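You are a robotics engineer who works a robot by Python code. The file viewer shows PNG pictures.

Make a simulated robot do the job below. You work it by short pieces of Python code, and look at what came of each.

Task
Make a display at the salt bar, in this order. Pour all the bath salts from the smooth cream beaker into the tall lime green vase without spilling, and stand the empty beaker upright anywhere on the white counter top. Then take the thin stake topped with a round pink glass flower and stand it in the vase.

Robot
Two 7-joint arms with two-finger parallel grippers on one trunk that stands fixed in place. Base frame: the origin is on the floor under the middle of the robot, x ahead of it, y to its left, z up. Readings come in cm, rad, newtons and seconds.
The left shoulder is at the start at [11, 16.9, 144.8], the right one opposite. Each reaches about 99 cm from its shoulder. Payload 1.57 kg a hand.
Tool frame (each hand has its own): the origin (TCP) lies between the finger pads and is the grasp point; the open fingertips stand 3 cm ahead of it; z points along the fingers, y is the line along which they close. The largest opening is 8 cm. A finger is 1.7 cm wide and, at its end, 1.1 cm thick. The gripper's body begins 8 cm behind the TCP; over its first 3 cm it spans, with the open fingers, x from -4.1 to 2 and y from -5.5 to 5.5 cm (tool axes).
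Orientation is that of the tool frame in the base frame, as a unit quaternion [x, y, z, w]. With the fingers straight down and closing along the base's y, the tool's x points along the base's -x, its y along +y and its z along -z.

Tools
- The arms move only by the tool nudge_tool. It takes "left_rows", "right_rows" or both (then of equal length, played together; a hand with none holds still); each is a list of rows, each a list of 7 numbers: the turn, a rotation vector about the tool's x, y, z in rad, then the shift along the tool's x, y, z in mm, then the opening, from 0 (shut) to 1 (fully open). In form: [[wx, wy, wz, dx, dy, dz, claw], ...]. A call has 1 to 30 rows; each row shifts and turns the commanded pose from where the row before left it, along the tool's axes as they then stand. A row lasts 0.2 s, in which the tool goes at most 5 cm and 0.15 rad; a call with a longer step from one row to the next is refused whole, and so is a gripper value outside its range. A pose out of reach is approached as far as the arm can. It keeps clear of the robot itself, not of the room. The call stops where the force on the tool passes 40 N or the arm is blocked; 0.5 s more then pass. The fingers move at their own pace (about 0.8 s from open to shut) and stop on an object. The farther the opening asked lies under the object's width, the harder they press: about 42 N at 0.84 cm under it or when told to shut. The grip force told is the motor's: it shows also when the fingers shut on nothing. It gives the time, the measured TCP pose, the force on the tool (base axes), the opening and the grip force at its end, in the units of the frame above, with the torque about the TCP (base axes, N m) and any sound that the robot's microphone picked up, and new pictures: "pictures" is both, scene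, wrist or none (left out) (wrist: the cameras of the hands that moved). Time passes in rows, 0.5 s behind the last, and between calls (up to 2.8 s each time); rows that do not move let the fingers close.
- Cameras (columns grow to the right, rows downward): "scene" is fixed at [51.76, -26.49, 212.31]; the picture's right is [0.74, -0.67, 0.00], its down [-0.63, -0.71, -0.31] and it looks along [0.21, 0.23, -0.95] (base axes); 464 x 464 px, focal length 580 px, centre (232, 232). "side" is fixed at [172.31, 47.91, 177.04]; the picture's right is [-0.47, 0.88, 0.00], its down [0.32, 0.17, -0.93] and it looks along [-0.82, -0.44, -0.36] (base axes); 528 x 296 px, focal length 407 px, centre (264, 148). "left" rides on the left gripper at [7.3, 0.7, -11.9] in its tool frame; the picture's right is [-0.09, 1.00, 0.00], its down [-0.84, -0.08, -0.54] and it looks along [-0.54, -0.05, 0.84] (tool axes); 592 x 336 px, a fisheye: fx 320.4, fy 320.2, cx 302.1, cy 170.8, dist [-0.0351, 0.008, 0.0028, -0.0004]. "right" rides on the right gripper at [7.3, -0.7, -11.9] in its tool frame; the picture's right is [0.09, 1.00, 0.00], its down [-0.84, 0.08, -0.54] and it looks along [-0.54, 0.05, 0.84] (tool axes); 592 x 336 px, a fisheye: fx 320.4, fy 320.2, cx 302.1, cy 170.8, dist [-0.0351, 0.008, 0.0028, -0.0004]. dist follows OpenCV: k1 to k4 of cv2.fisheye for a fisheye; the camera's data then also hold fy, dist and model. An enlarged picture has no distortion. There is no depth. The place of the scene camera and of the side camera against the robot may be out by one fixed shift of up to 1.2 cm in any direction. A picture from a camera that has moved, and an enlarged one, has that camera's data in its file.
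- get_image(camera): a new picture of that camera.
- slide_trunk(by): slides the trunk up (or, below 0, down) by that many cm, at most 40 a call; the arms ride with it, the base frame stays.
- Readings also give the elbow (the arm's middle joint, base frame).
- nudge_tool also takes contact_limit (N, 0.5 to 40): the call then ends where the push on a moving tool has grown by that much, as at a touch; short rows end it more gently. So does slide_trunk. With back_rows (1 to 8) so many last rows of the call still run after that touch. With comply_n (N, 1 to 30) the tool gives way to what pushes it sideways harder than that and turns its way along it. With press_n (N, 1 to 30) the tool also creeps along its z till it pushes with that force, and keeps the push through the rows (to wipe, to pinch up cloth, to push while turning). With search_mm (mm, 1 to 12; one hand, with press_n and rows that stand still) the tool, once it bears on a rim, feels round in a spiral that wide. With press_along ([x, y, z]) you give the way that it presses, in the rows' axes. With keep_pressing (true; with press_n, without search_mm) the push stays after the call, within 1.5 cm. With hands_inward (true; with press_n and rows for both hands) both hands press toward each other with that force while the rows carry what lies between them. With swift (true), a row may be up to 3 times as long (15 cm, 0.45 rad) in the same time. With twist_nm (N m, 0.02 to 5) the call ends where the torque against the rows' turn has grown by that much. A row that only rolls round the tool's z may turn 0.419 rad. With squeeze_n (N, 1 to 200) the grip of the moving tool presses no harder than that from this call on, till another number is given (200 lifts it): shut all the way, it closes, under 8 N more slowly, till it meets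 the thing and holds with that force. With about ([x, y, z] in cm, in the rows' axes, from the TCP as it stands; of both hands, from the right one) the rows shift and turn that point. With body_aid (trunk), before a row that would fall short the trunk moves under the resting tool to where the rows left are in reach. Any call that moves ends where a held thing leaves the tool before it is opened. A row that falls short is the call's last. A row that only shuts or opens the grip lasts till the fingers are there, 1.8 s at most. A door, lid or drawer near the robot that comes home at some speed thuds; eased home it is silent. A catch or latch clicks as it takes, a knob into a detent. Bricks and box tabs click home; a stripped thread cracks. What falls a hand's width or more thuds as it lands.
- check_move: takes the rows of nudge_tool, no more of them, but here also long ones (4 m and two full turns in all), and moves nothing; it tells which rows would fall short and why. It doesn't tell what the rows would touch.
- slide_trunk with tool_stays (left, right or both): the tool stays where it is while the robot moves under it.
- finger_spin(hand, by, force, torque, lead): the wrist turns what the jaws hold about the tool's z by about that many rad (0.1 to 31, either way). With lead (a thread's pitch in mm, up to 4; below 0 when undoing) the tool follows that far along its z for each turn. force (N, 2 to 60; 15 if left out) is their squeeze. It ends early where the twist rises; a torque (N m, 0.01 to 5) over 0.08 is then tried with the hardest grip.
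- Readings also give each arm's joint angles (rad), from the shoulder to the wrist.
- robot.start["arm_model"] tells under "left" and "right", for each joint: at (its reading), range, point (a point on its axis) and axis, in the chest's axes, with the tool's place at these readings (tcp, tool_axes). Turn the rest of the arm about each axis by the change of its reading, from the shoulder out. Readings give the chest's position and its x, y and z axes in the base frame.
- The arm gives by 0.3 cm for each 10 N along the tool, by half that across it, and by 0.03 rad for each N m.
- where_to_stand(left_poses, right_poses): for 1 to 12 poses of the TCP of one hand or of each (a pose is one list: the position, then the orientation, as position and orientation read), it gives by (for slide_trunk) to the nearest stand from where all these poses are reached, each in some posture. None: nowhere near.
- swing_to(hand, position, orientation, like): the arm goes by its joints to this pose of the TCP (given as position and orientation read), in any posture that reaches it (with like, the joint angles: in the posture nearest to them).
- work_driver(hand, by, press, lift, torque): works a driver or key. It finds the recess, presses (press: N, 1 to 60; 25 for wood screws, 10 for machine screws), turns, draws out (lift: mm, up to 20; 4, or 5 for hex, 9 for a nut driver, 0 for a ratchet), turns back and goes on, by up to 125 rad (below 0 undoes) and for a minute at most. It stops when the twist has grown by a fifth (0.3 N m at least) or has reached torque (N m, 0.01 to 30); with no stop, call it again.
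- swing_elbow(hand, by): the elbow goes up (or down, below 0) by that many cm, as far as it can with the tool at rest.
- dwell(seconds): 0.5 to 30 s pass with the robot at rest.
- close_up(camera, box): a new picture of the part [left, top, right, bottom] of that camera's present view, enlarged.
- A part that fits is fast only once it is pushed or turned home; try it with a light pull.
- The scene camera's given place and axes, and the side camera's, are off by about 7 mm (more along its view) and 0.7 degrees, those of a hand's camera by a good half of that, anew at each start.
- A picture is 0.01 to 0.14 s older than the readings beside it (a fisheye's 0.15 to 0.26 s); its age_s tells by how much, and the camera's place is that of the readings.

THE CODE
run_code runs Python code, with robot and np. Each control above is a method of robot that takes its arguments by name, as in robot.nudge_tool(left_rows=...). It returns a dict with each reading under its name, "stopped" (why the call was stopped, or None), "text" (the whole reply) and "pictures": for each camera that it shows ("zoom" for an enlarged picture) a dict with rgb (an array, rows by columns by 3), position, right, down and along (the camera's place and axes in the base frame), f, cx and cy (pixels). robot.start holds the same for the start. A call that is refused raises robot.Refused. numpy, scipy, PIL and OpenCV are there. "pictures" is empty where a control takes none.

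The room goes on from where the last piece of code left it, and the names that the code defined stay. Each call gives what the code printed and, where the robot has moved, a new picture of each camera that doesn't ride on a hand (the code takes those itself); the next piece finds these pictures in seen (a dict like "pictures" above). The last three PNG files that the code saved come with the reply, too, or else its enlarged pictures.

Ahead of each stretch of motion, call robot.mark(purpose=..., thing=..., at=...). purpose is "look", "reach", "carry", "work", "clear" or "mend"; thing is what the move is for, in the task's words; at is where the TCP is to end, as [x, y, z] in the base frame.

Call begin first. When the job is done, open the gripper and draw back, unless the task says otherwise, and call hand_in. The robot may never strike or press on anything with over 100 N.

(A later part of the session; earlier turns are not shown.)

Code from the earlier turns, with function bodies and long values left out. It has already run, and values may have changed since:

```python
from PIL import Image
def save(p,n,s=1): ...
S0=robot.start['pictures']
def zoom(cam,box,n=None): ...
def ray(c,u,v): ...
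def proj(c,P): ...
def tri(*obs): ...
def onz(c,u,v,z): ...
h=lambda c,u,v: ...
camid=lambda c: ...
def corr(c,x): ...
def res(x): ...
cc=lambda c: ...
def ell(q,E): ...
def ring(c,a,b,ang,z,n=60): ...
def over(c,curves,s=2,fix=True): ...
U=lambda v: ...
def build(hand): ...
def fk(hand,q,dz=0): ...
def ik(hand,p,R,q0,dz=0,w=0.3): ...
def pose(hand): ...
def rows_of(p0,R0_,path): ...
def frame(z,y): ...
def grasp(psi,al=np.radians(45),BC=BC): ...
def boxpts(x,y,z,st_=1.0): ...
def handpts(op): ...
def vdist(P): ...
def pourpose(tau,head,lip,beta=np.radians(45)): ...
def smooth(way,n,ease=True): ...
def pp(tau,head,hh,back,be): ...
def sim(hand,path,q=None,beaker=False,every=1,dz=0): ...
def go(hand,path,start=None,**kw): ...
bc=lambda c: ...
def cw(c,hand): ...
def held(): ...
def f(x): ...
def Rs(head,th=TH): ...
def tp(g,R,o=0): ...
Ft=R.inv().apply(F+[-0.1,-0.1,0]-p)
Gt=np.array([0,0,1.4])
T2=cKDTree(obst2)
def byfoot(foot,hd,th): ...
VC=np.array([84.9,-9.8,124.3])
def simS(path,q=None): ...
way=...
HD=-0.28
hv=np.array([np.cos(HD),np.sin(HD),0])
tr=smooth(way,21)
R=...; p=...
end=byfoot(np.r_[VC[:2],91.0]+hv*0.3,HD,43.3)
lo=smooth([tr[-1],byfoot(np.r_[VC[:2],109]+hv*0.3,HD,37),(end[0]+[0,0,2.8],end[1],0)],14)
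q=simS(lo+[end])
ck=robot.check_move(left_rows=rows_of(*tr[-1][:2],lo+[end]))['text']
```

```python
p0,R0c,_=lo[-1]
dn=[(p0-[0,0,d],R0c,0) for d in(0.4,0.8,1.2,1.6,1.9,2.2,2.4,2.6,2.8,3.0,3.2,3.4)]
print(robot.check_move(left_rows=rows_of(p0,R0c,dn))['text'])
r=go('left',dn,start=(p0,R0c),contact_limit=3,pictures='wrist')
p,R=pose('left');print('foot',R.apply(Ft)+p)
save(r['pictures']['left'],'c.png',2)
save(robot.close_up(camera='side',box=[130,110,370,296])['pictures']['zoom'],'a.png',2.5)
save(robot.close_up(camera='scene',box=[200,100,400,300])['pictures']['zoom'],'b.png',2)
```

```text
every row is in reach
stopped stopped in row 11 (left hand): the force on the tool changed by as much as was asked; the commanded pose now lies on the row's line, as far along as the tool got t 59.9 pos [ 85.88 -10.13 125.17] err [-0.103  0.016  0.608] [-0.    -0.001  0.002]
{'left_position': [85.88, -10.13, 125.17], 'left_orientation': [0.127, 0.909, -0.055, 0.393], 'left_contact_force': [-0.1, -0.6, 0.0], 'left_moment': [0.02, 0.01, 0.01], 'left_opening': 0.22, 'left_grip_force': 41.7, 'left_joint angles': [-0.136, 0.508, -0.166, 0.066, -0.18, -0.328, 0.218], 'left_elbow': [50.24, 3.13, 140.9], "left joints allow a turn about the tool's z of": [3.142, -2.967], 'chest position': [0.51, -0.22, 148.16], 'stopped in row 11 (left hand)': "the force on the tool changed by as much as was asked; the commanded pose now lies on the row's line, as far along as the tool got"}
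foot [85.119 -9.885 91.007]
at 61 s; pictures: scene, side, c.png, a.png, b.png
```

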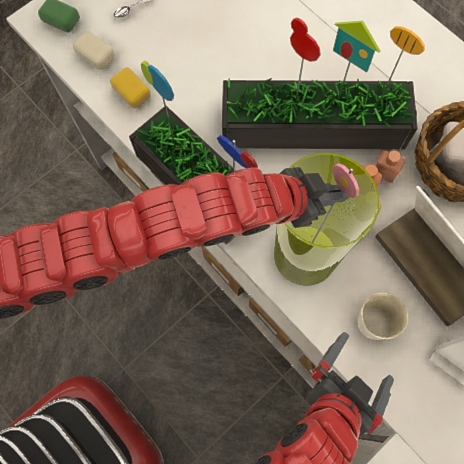

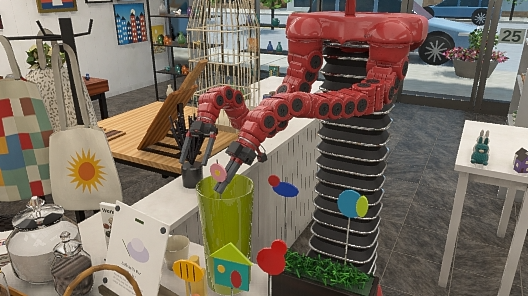

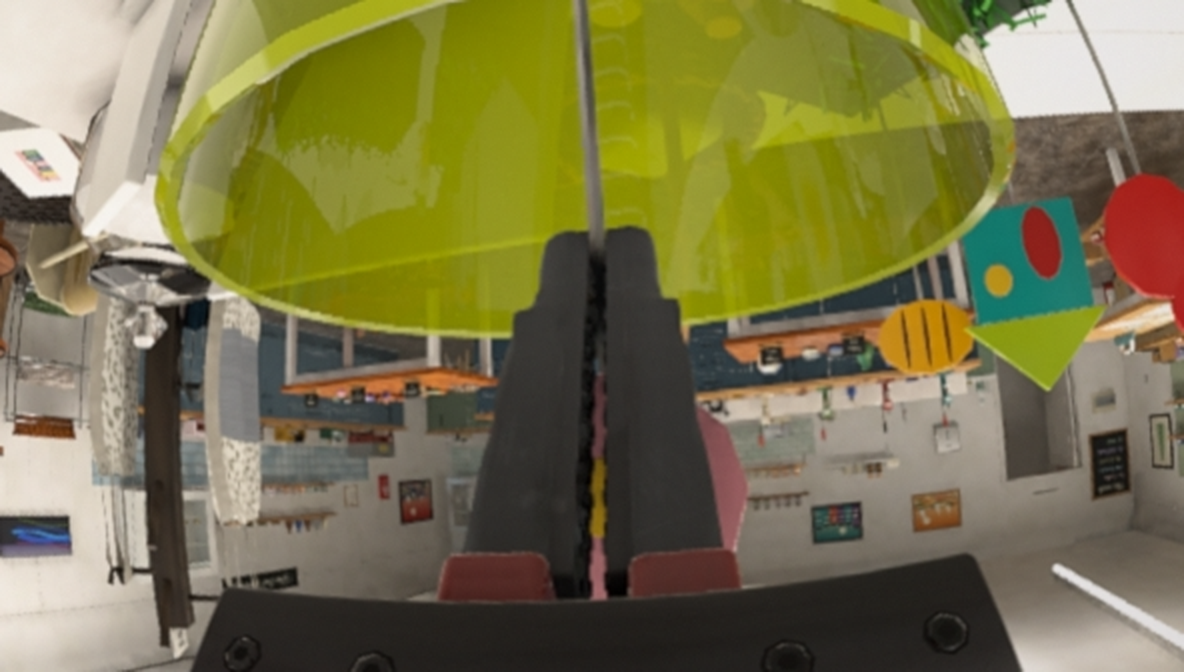

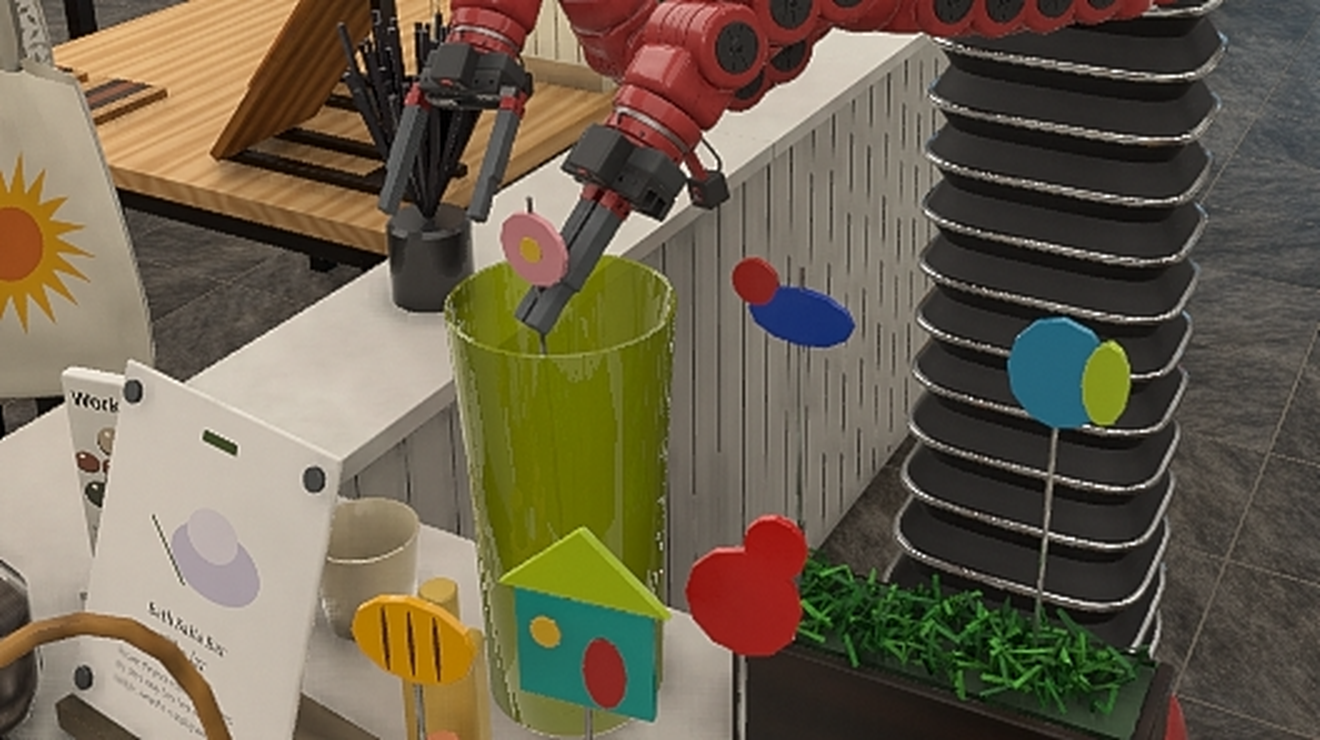

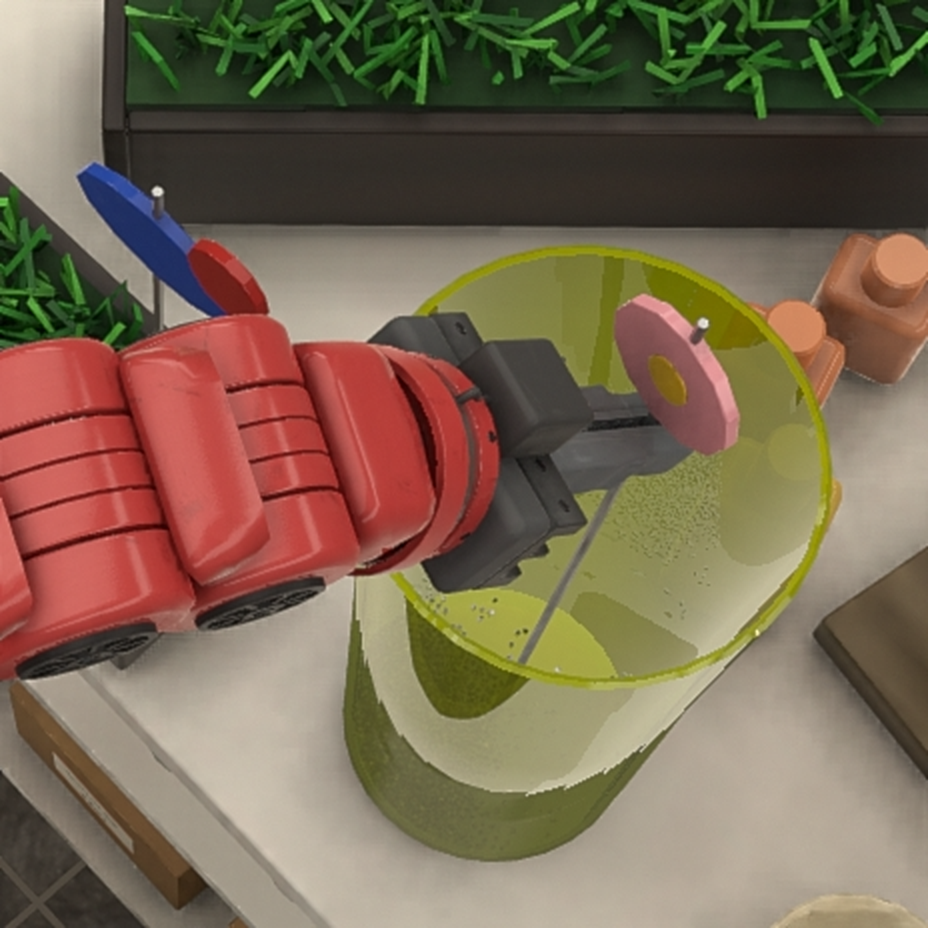

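```python
p,R=pose('left');pend=np.array([70,-3,137.])
robot.mark(purpose='clear',thing='thin stake with the round pink glass flower',at=pend.tolist())
r=go('left',[(p,R,0.3),(p,R,0.3)],pictures='wrist')
save(r['pictures']['left'],'c.png',2)
save(robot.close_up(camera='side',box=[130,110,370,296])['pictures']['zoom'],'a.png',2.5)
save(robot.close_up(camera='scene',box=[230,100,430,300])['pictures']['zoom'],'b.png',2)
```

```text
stopped None t 62.5 pos [ 85.76 -10.09 125.21] err [-0.12  0.04  0.04] [ 0.    -0.     0.004]
{'left_position': [85.76, -10.09, 125.21], 'left_orientation': [0.125, 0.909, -0.054, 0.393], 'left_contact_force': [0.8, 0.2, -0.3], 'left_mean force': [-0.12, 0.05, 0.12], 'left_moment': [-0.03, -0.04, -0.04], 'left_opening': 2.44, 'left_grip_force': 0.1, 'left_joint angles': [-0.133, 0.504, -0.166, 0.07, -0.182, -0.33, 0.218], 'left_elbow': [50.41, 2.91, 140.82], 'right_mean force': [0.25, -0.18, -0.01], "left joints allow a turn about the tool's z of": [3.142, -2.967], 'chest position': [0.49, -0.1, 148.14]}
at 62 s; pictures: scene, side, c.png, a.png, b.png
```

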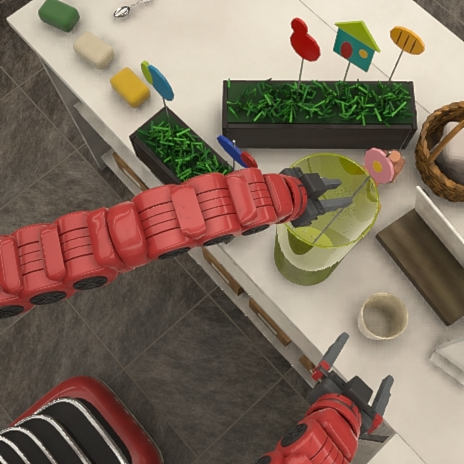

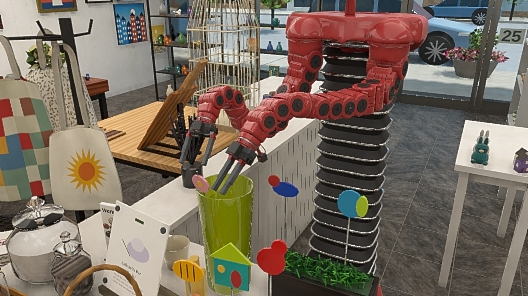

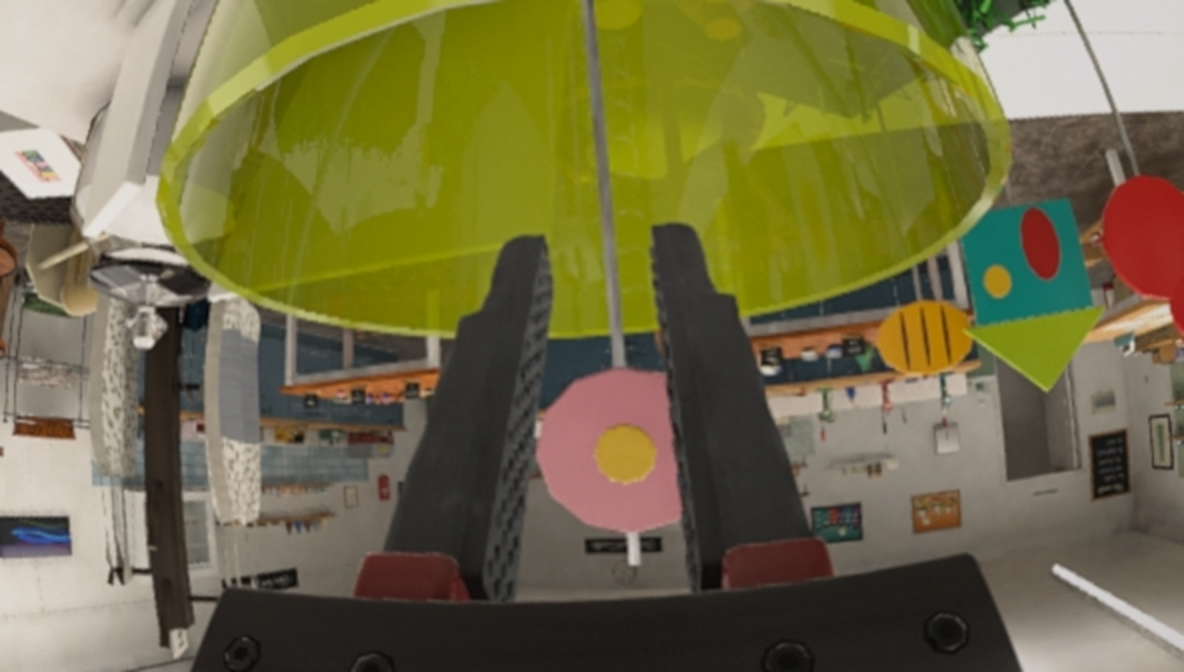

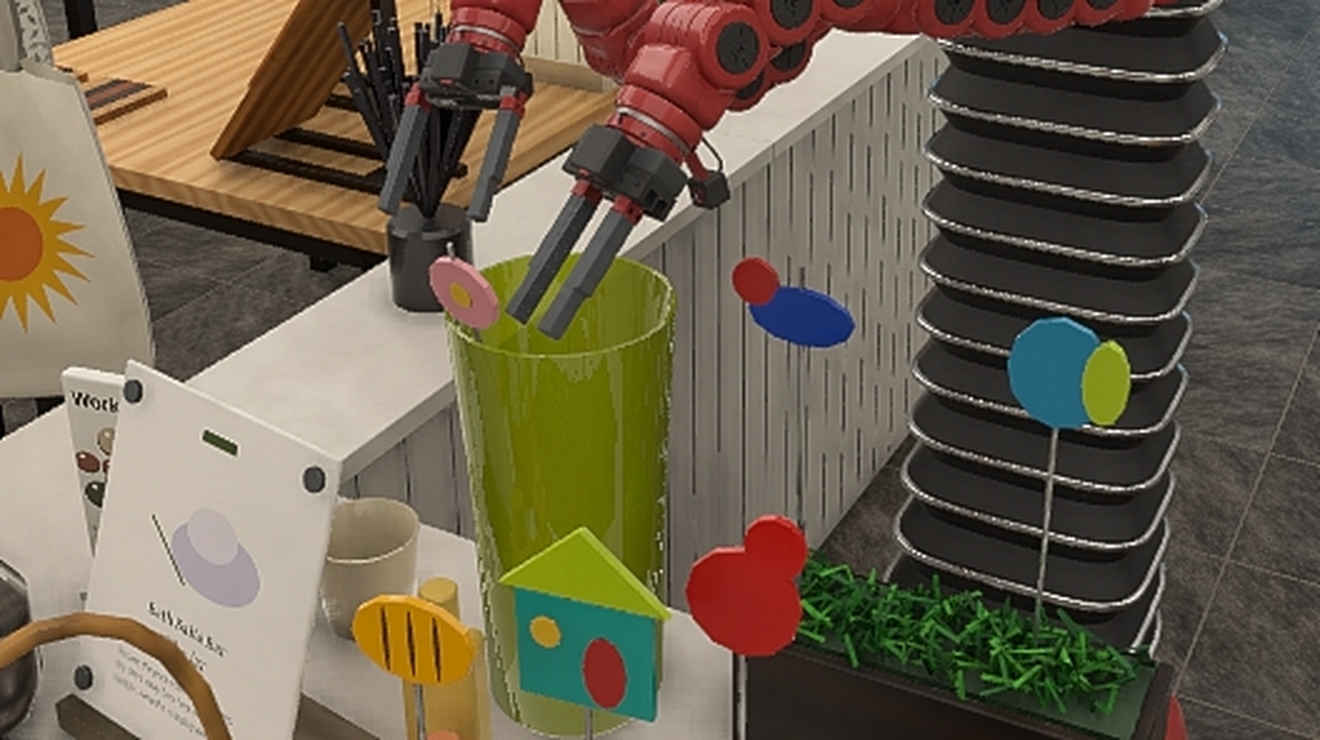

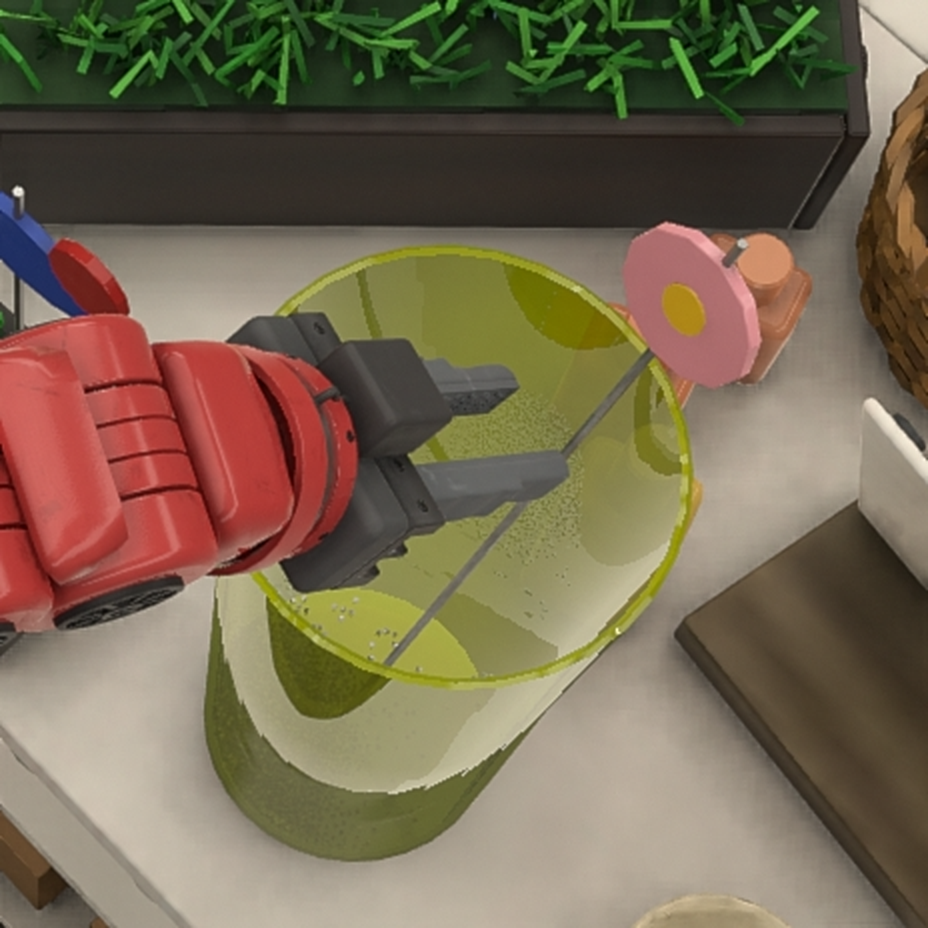

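```python
p,R=pose('left');pend=np.array([72,-7,137.])
out=smooth([(p,R,0.3),(p+[0,0,5]-hv*3.5,R,0.5),(pend,Rs(HD,np.radians(33)),1)],9)
print([(T2.query(R_.apply(handpts(g*8))+p_)[0].min().round(1),vdist(R_.apply(handpts(g*8))+p_).min().round(1)) for p_,R_,g in out])
ck=robot.check_move(left_rows=rows_of(p,R,out))['text'];print(ck)
if ck=='every row is in reach':
    robot.mark(purpose='clear',thing='thin stake with the round pink glass flower',at=pend.tolist())
    r=go('left',out,pictures='wrist')
    save(r['pictures']['left'],'c.png',2)
    save(robot.close_up(camera='side',box=[130,110,370,296])['pictures']['zoom'],'a.png',2.5)
    save(robot.close_up(camera='scene',box=[220,130,440,350])['pictures']['zoom'],'b.png',2)
```

```text
[(np.float64(2.9), np.float64(4.1)), (np.float64(3.8), np.float64(5.1)), (np.float64(5.7), np.float64(5.6)), (np.float64(5.5), np.float64(6.0)), (np.float64(5.2), np.float64(6.7)), (np.float64(5.1), np.float64(7.8)), (np.float64(5.6), np.float64(9.0)), (np.float64(6.5), np.float64(10.1)), (np.float64(7.1), np.float64(10.8))]
every row is in reach
stopped None t 64.8 pos [ 72.13  -7.1  137.02] err [ 0.13 -0.1   0.02] [-0.001 -0.002 -0.004]
{'left_position': [72.13, -7.1, 137.02], 'left_orientation': [0.124, 0.869, -0.068, 0.473], 'left_contact_force': [0.2, 0.5, -0.2], 'left_moment': [-0.04, 0.0, -0.02], 'left_opening': 7.99, 'left_grip_force': 0.0, 'left_joint angles': [-0.3, 0.323, -0.232, 0.473, -0.494, -0.607, -0.14], 'left_elbow': [40.3, -0.84, 134.66], "left joints allow a turn about the tool's z of": [3.316, -3.142], 'chest position': [0.36, -0.07, 148.14]}
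at 65 s; pictures: scene, side, c.png, a.png, b.png
```

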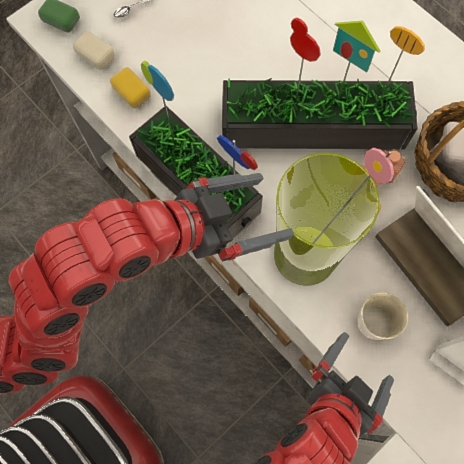

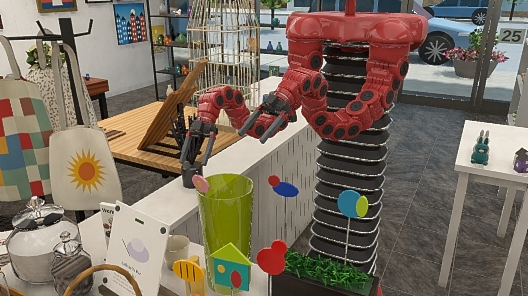

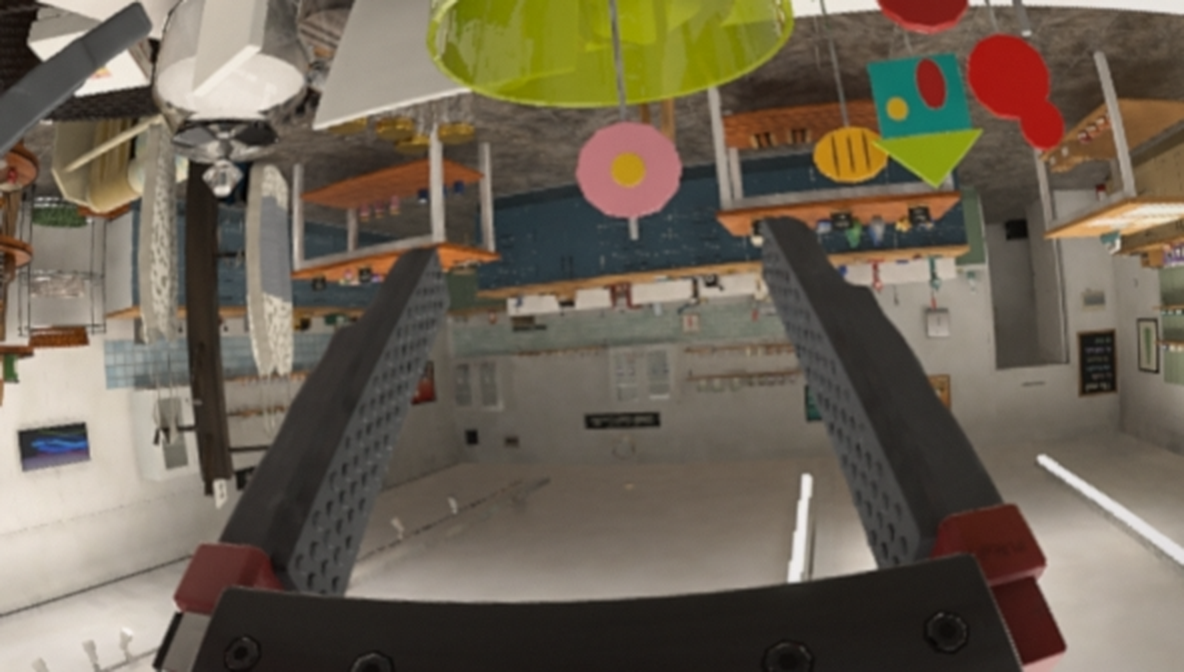

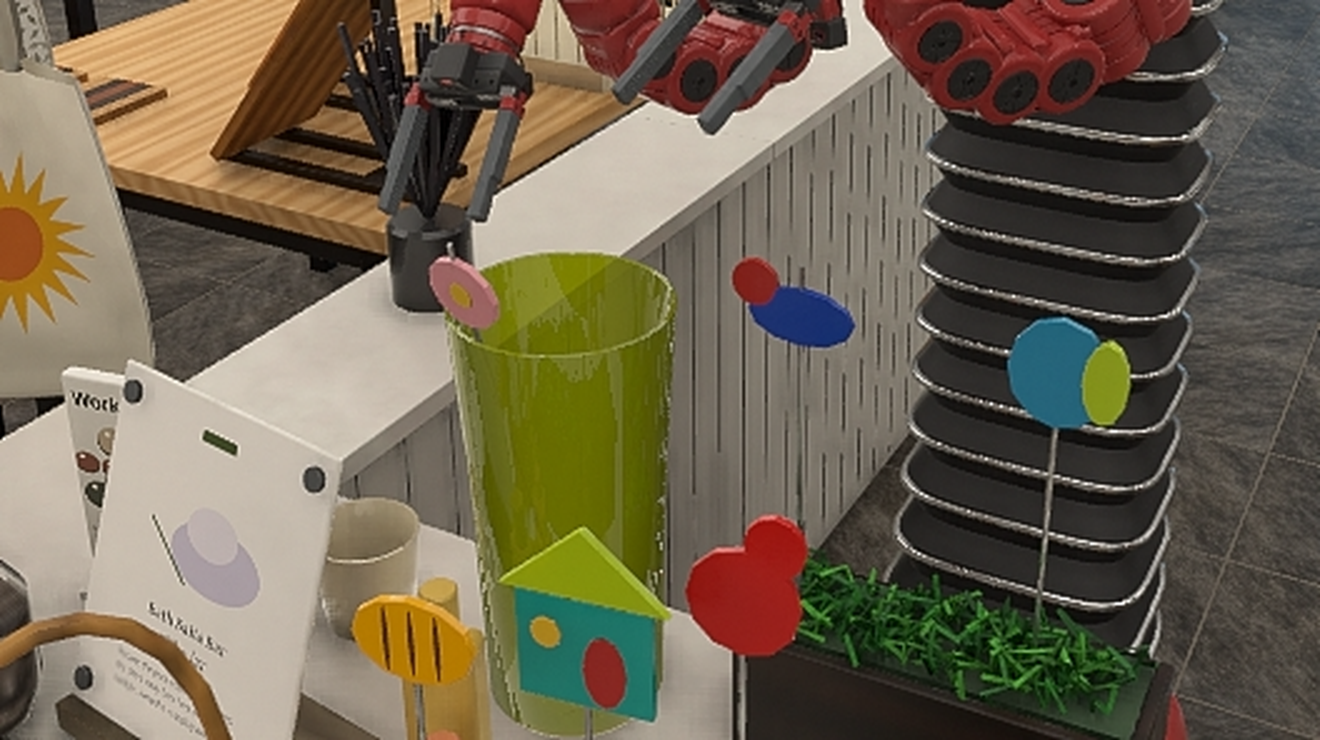

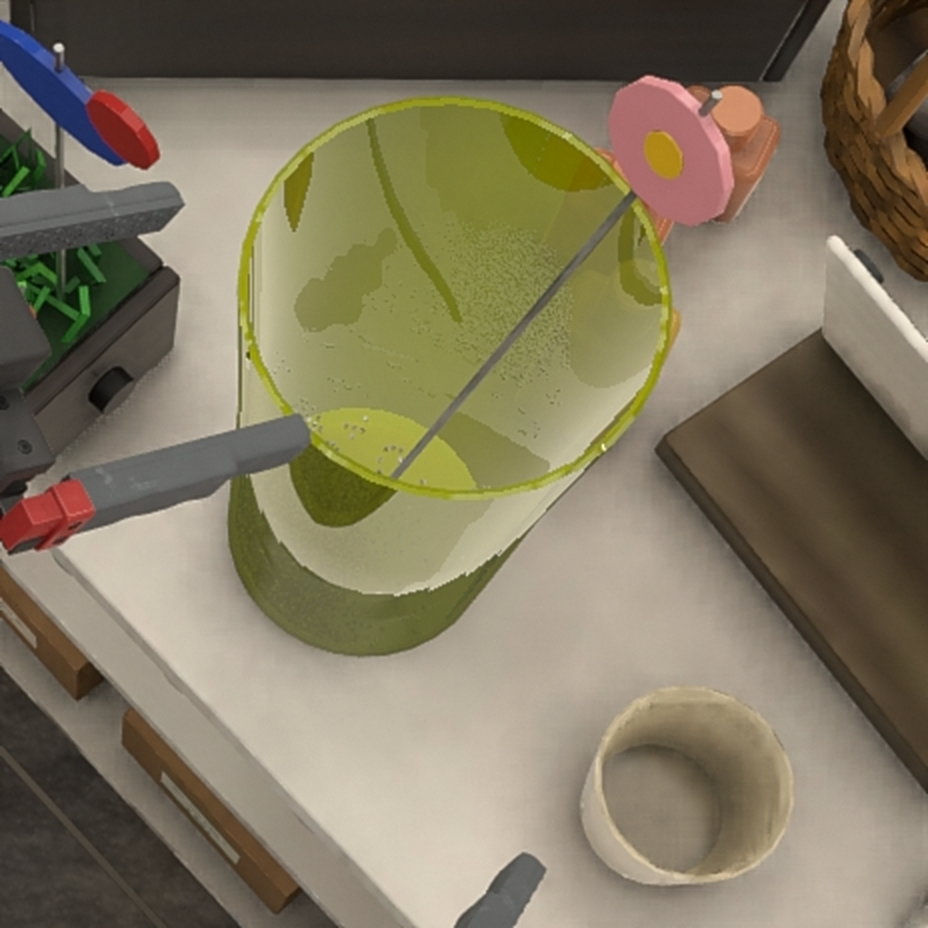

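```python
za=robot.close_up(camera='side',box=[130,110,370,296])['pictures']['zoom'];zb=robot.close_up(camera='scene',box=[220,130,440,350])['pictures']['zoom']
top,e=tri((cc(za),450/2.5,245/2.5),(cc(zb),716/2,97/2));d=top-[85.3,-9.9,91.0];print(top,e,np.linalg.norm(d),np.degrees(np.arccos(U(d)[2])))
now=robot.get_image(camera='scene')['pictures']['scene']
Image.fromarray(np.hstack([S0['scene']['rgb'],now['rgb']])).resize((1600,800),Image.LANCZOS).save('a.png')
save(robot.get_image(camera='right')['pictures']['right'],'b.png',2)
```

```text
[ 94.565 -12.446 132.072] [0.04, 0.04] 42.181183533708975 13.166604277368377
at 65 s; pictures: a.png, b.png
```

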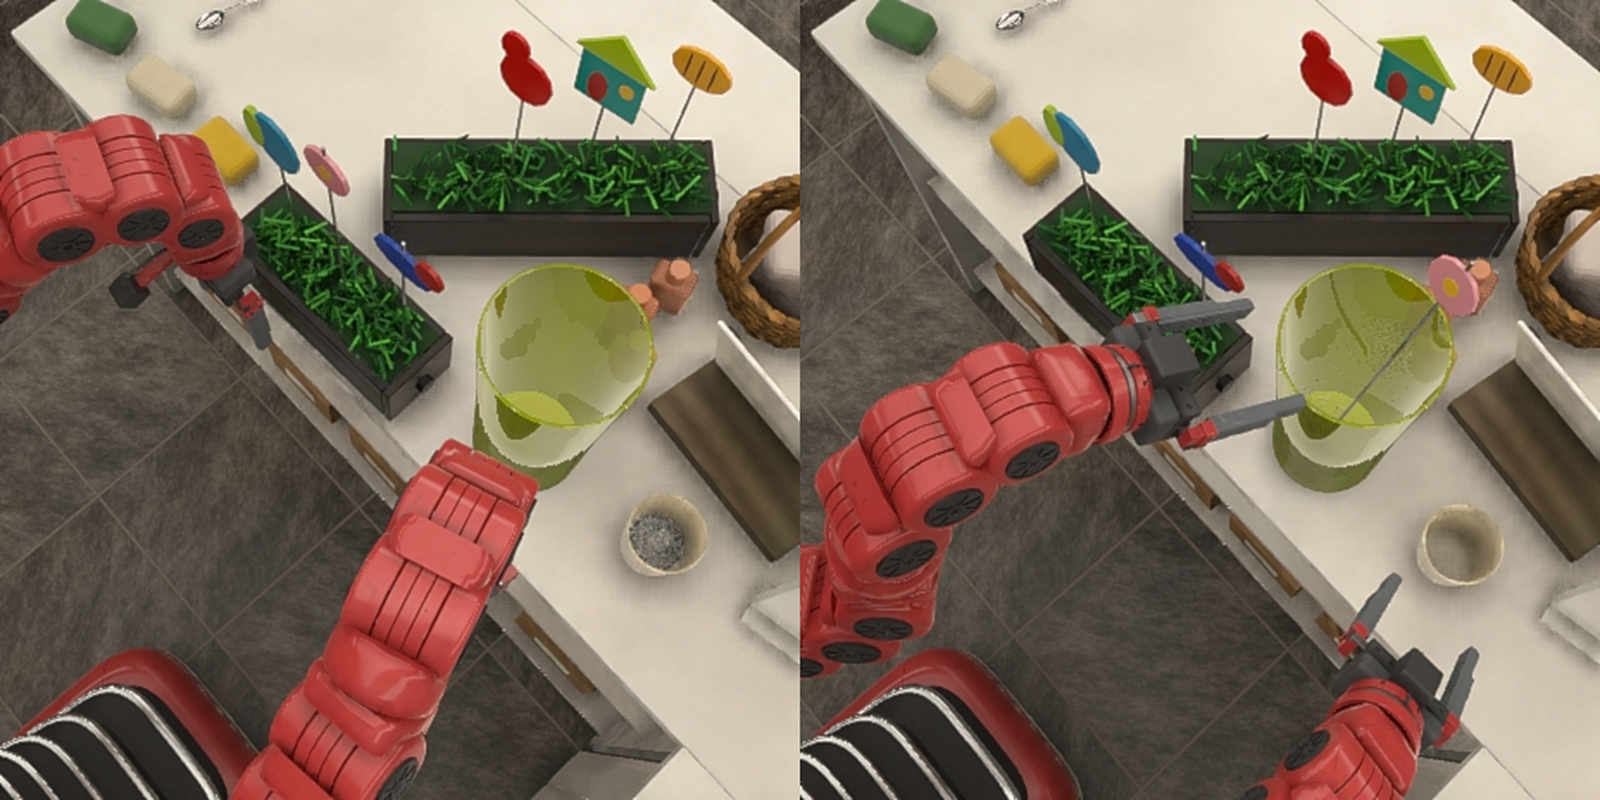

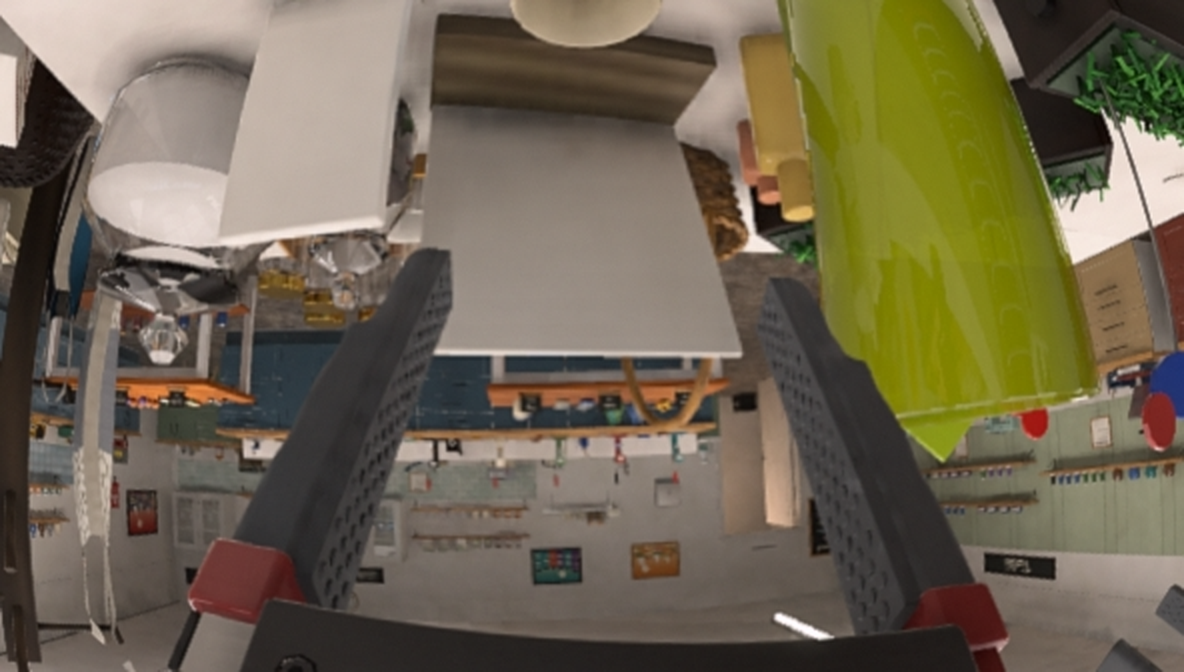

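Request:
hand_in()

```text
Handed in.
```

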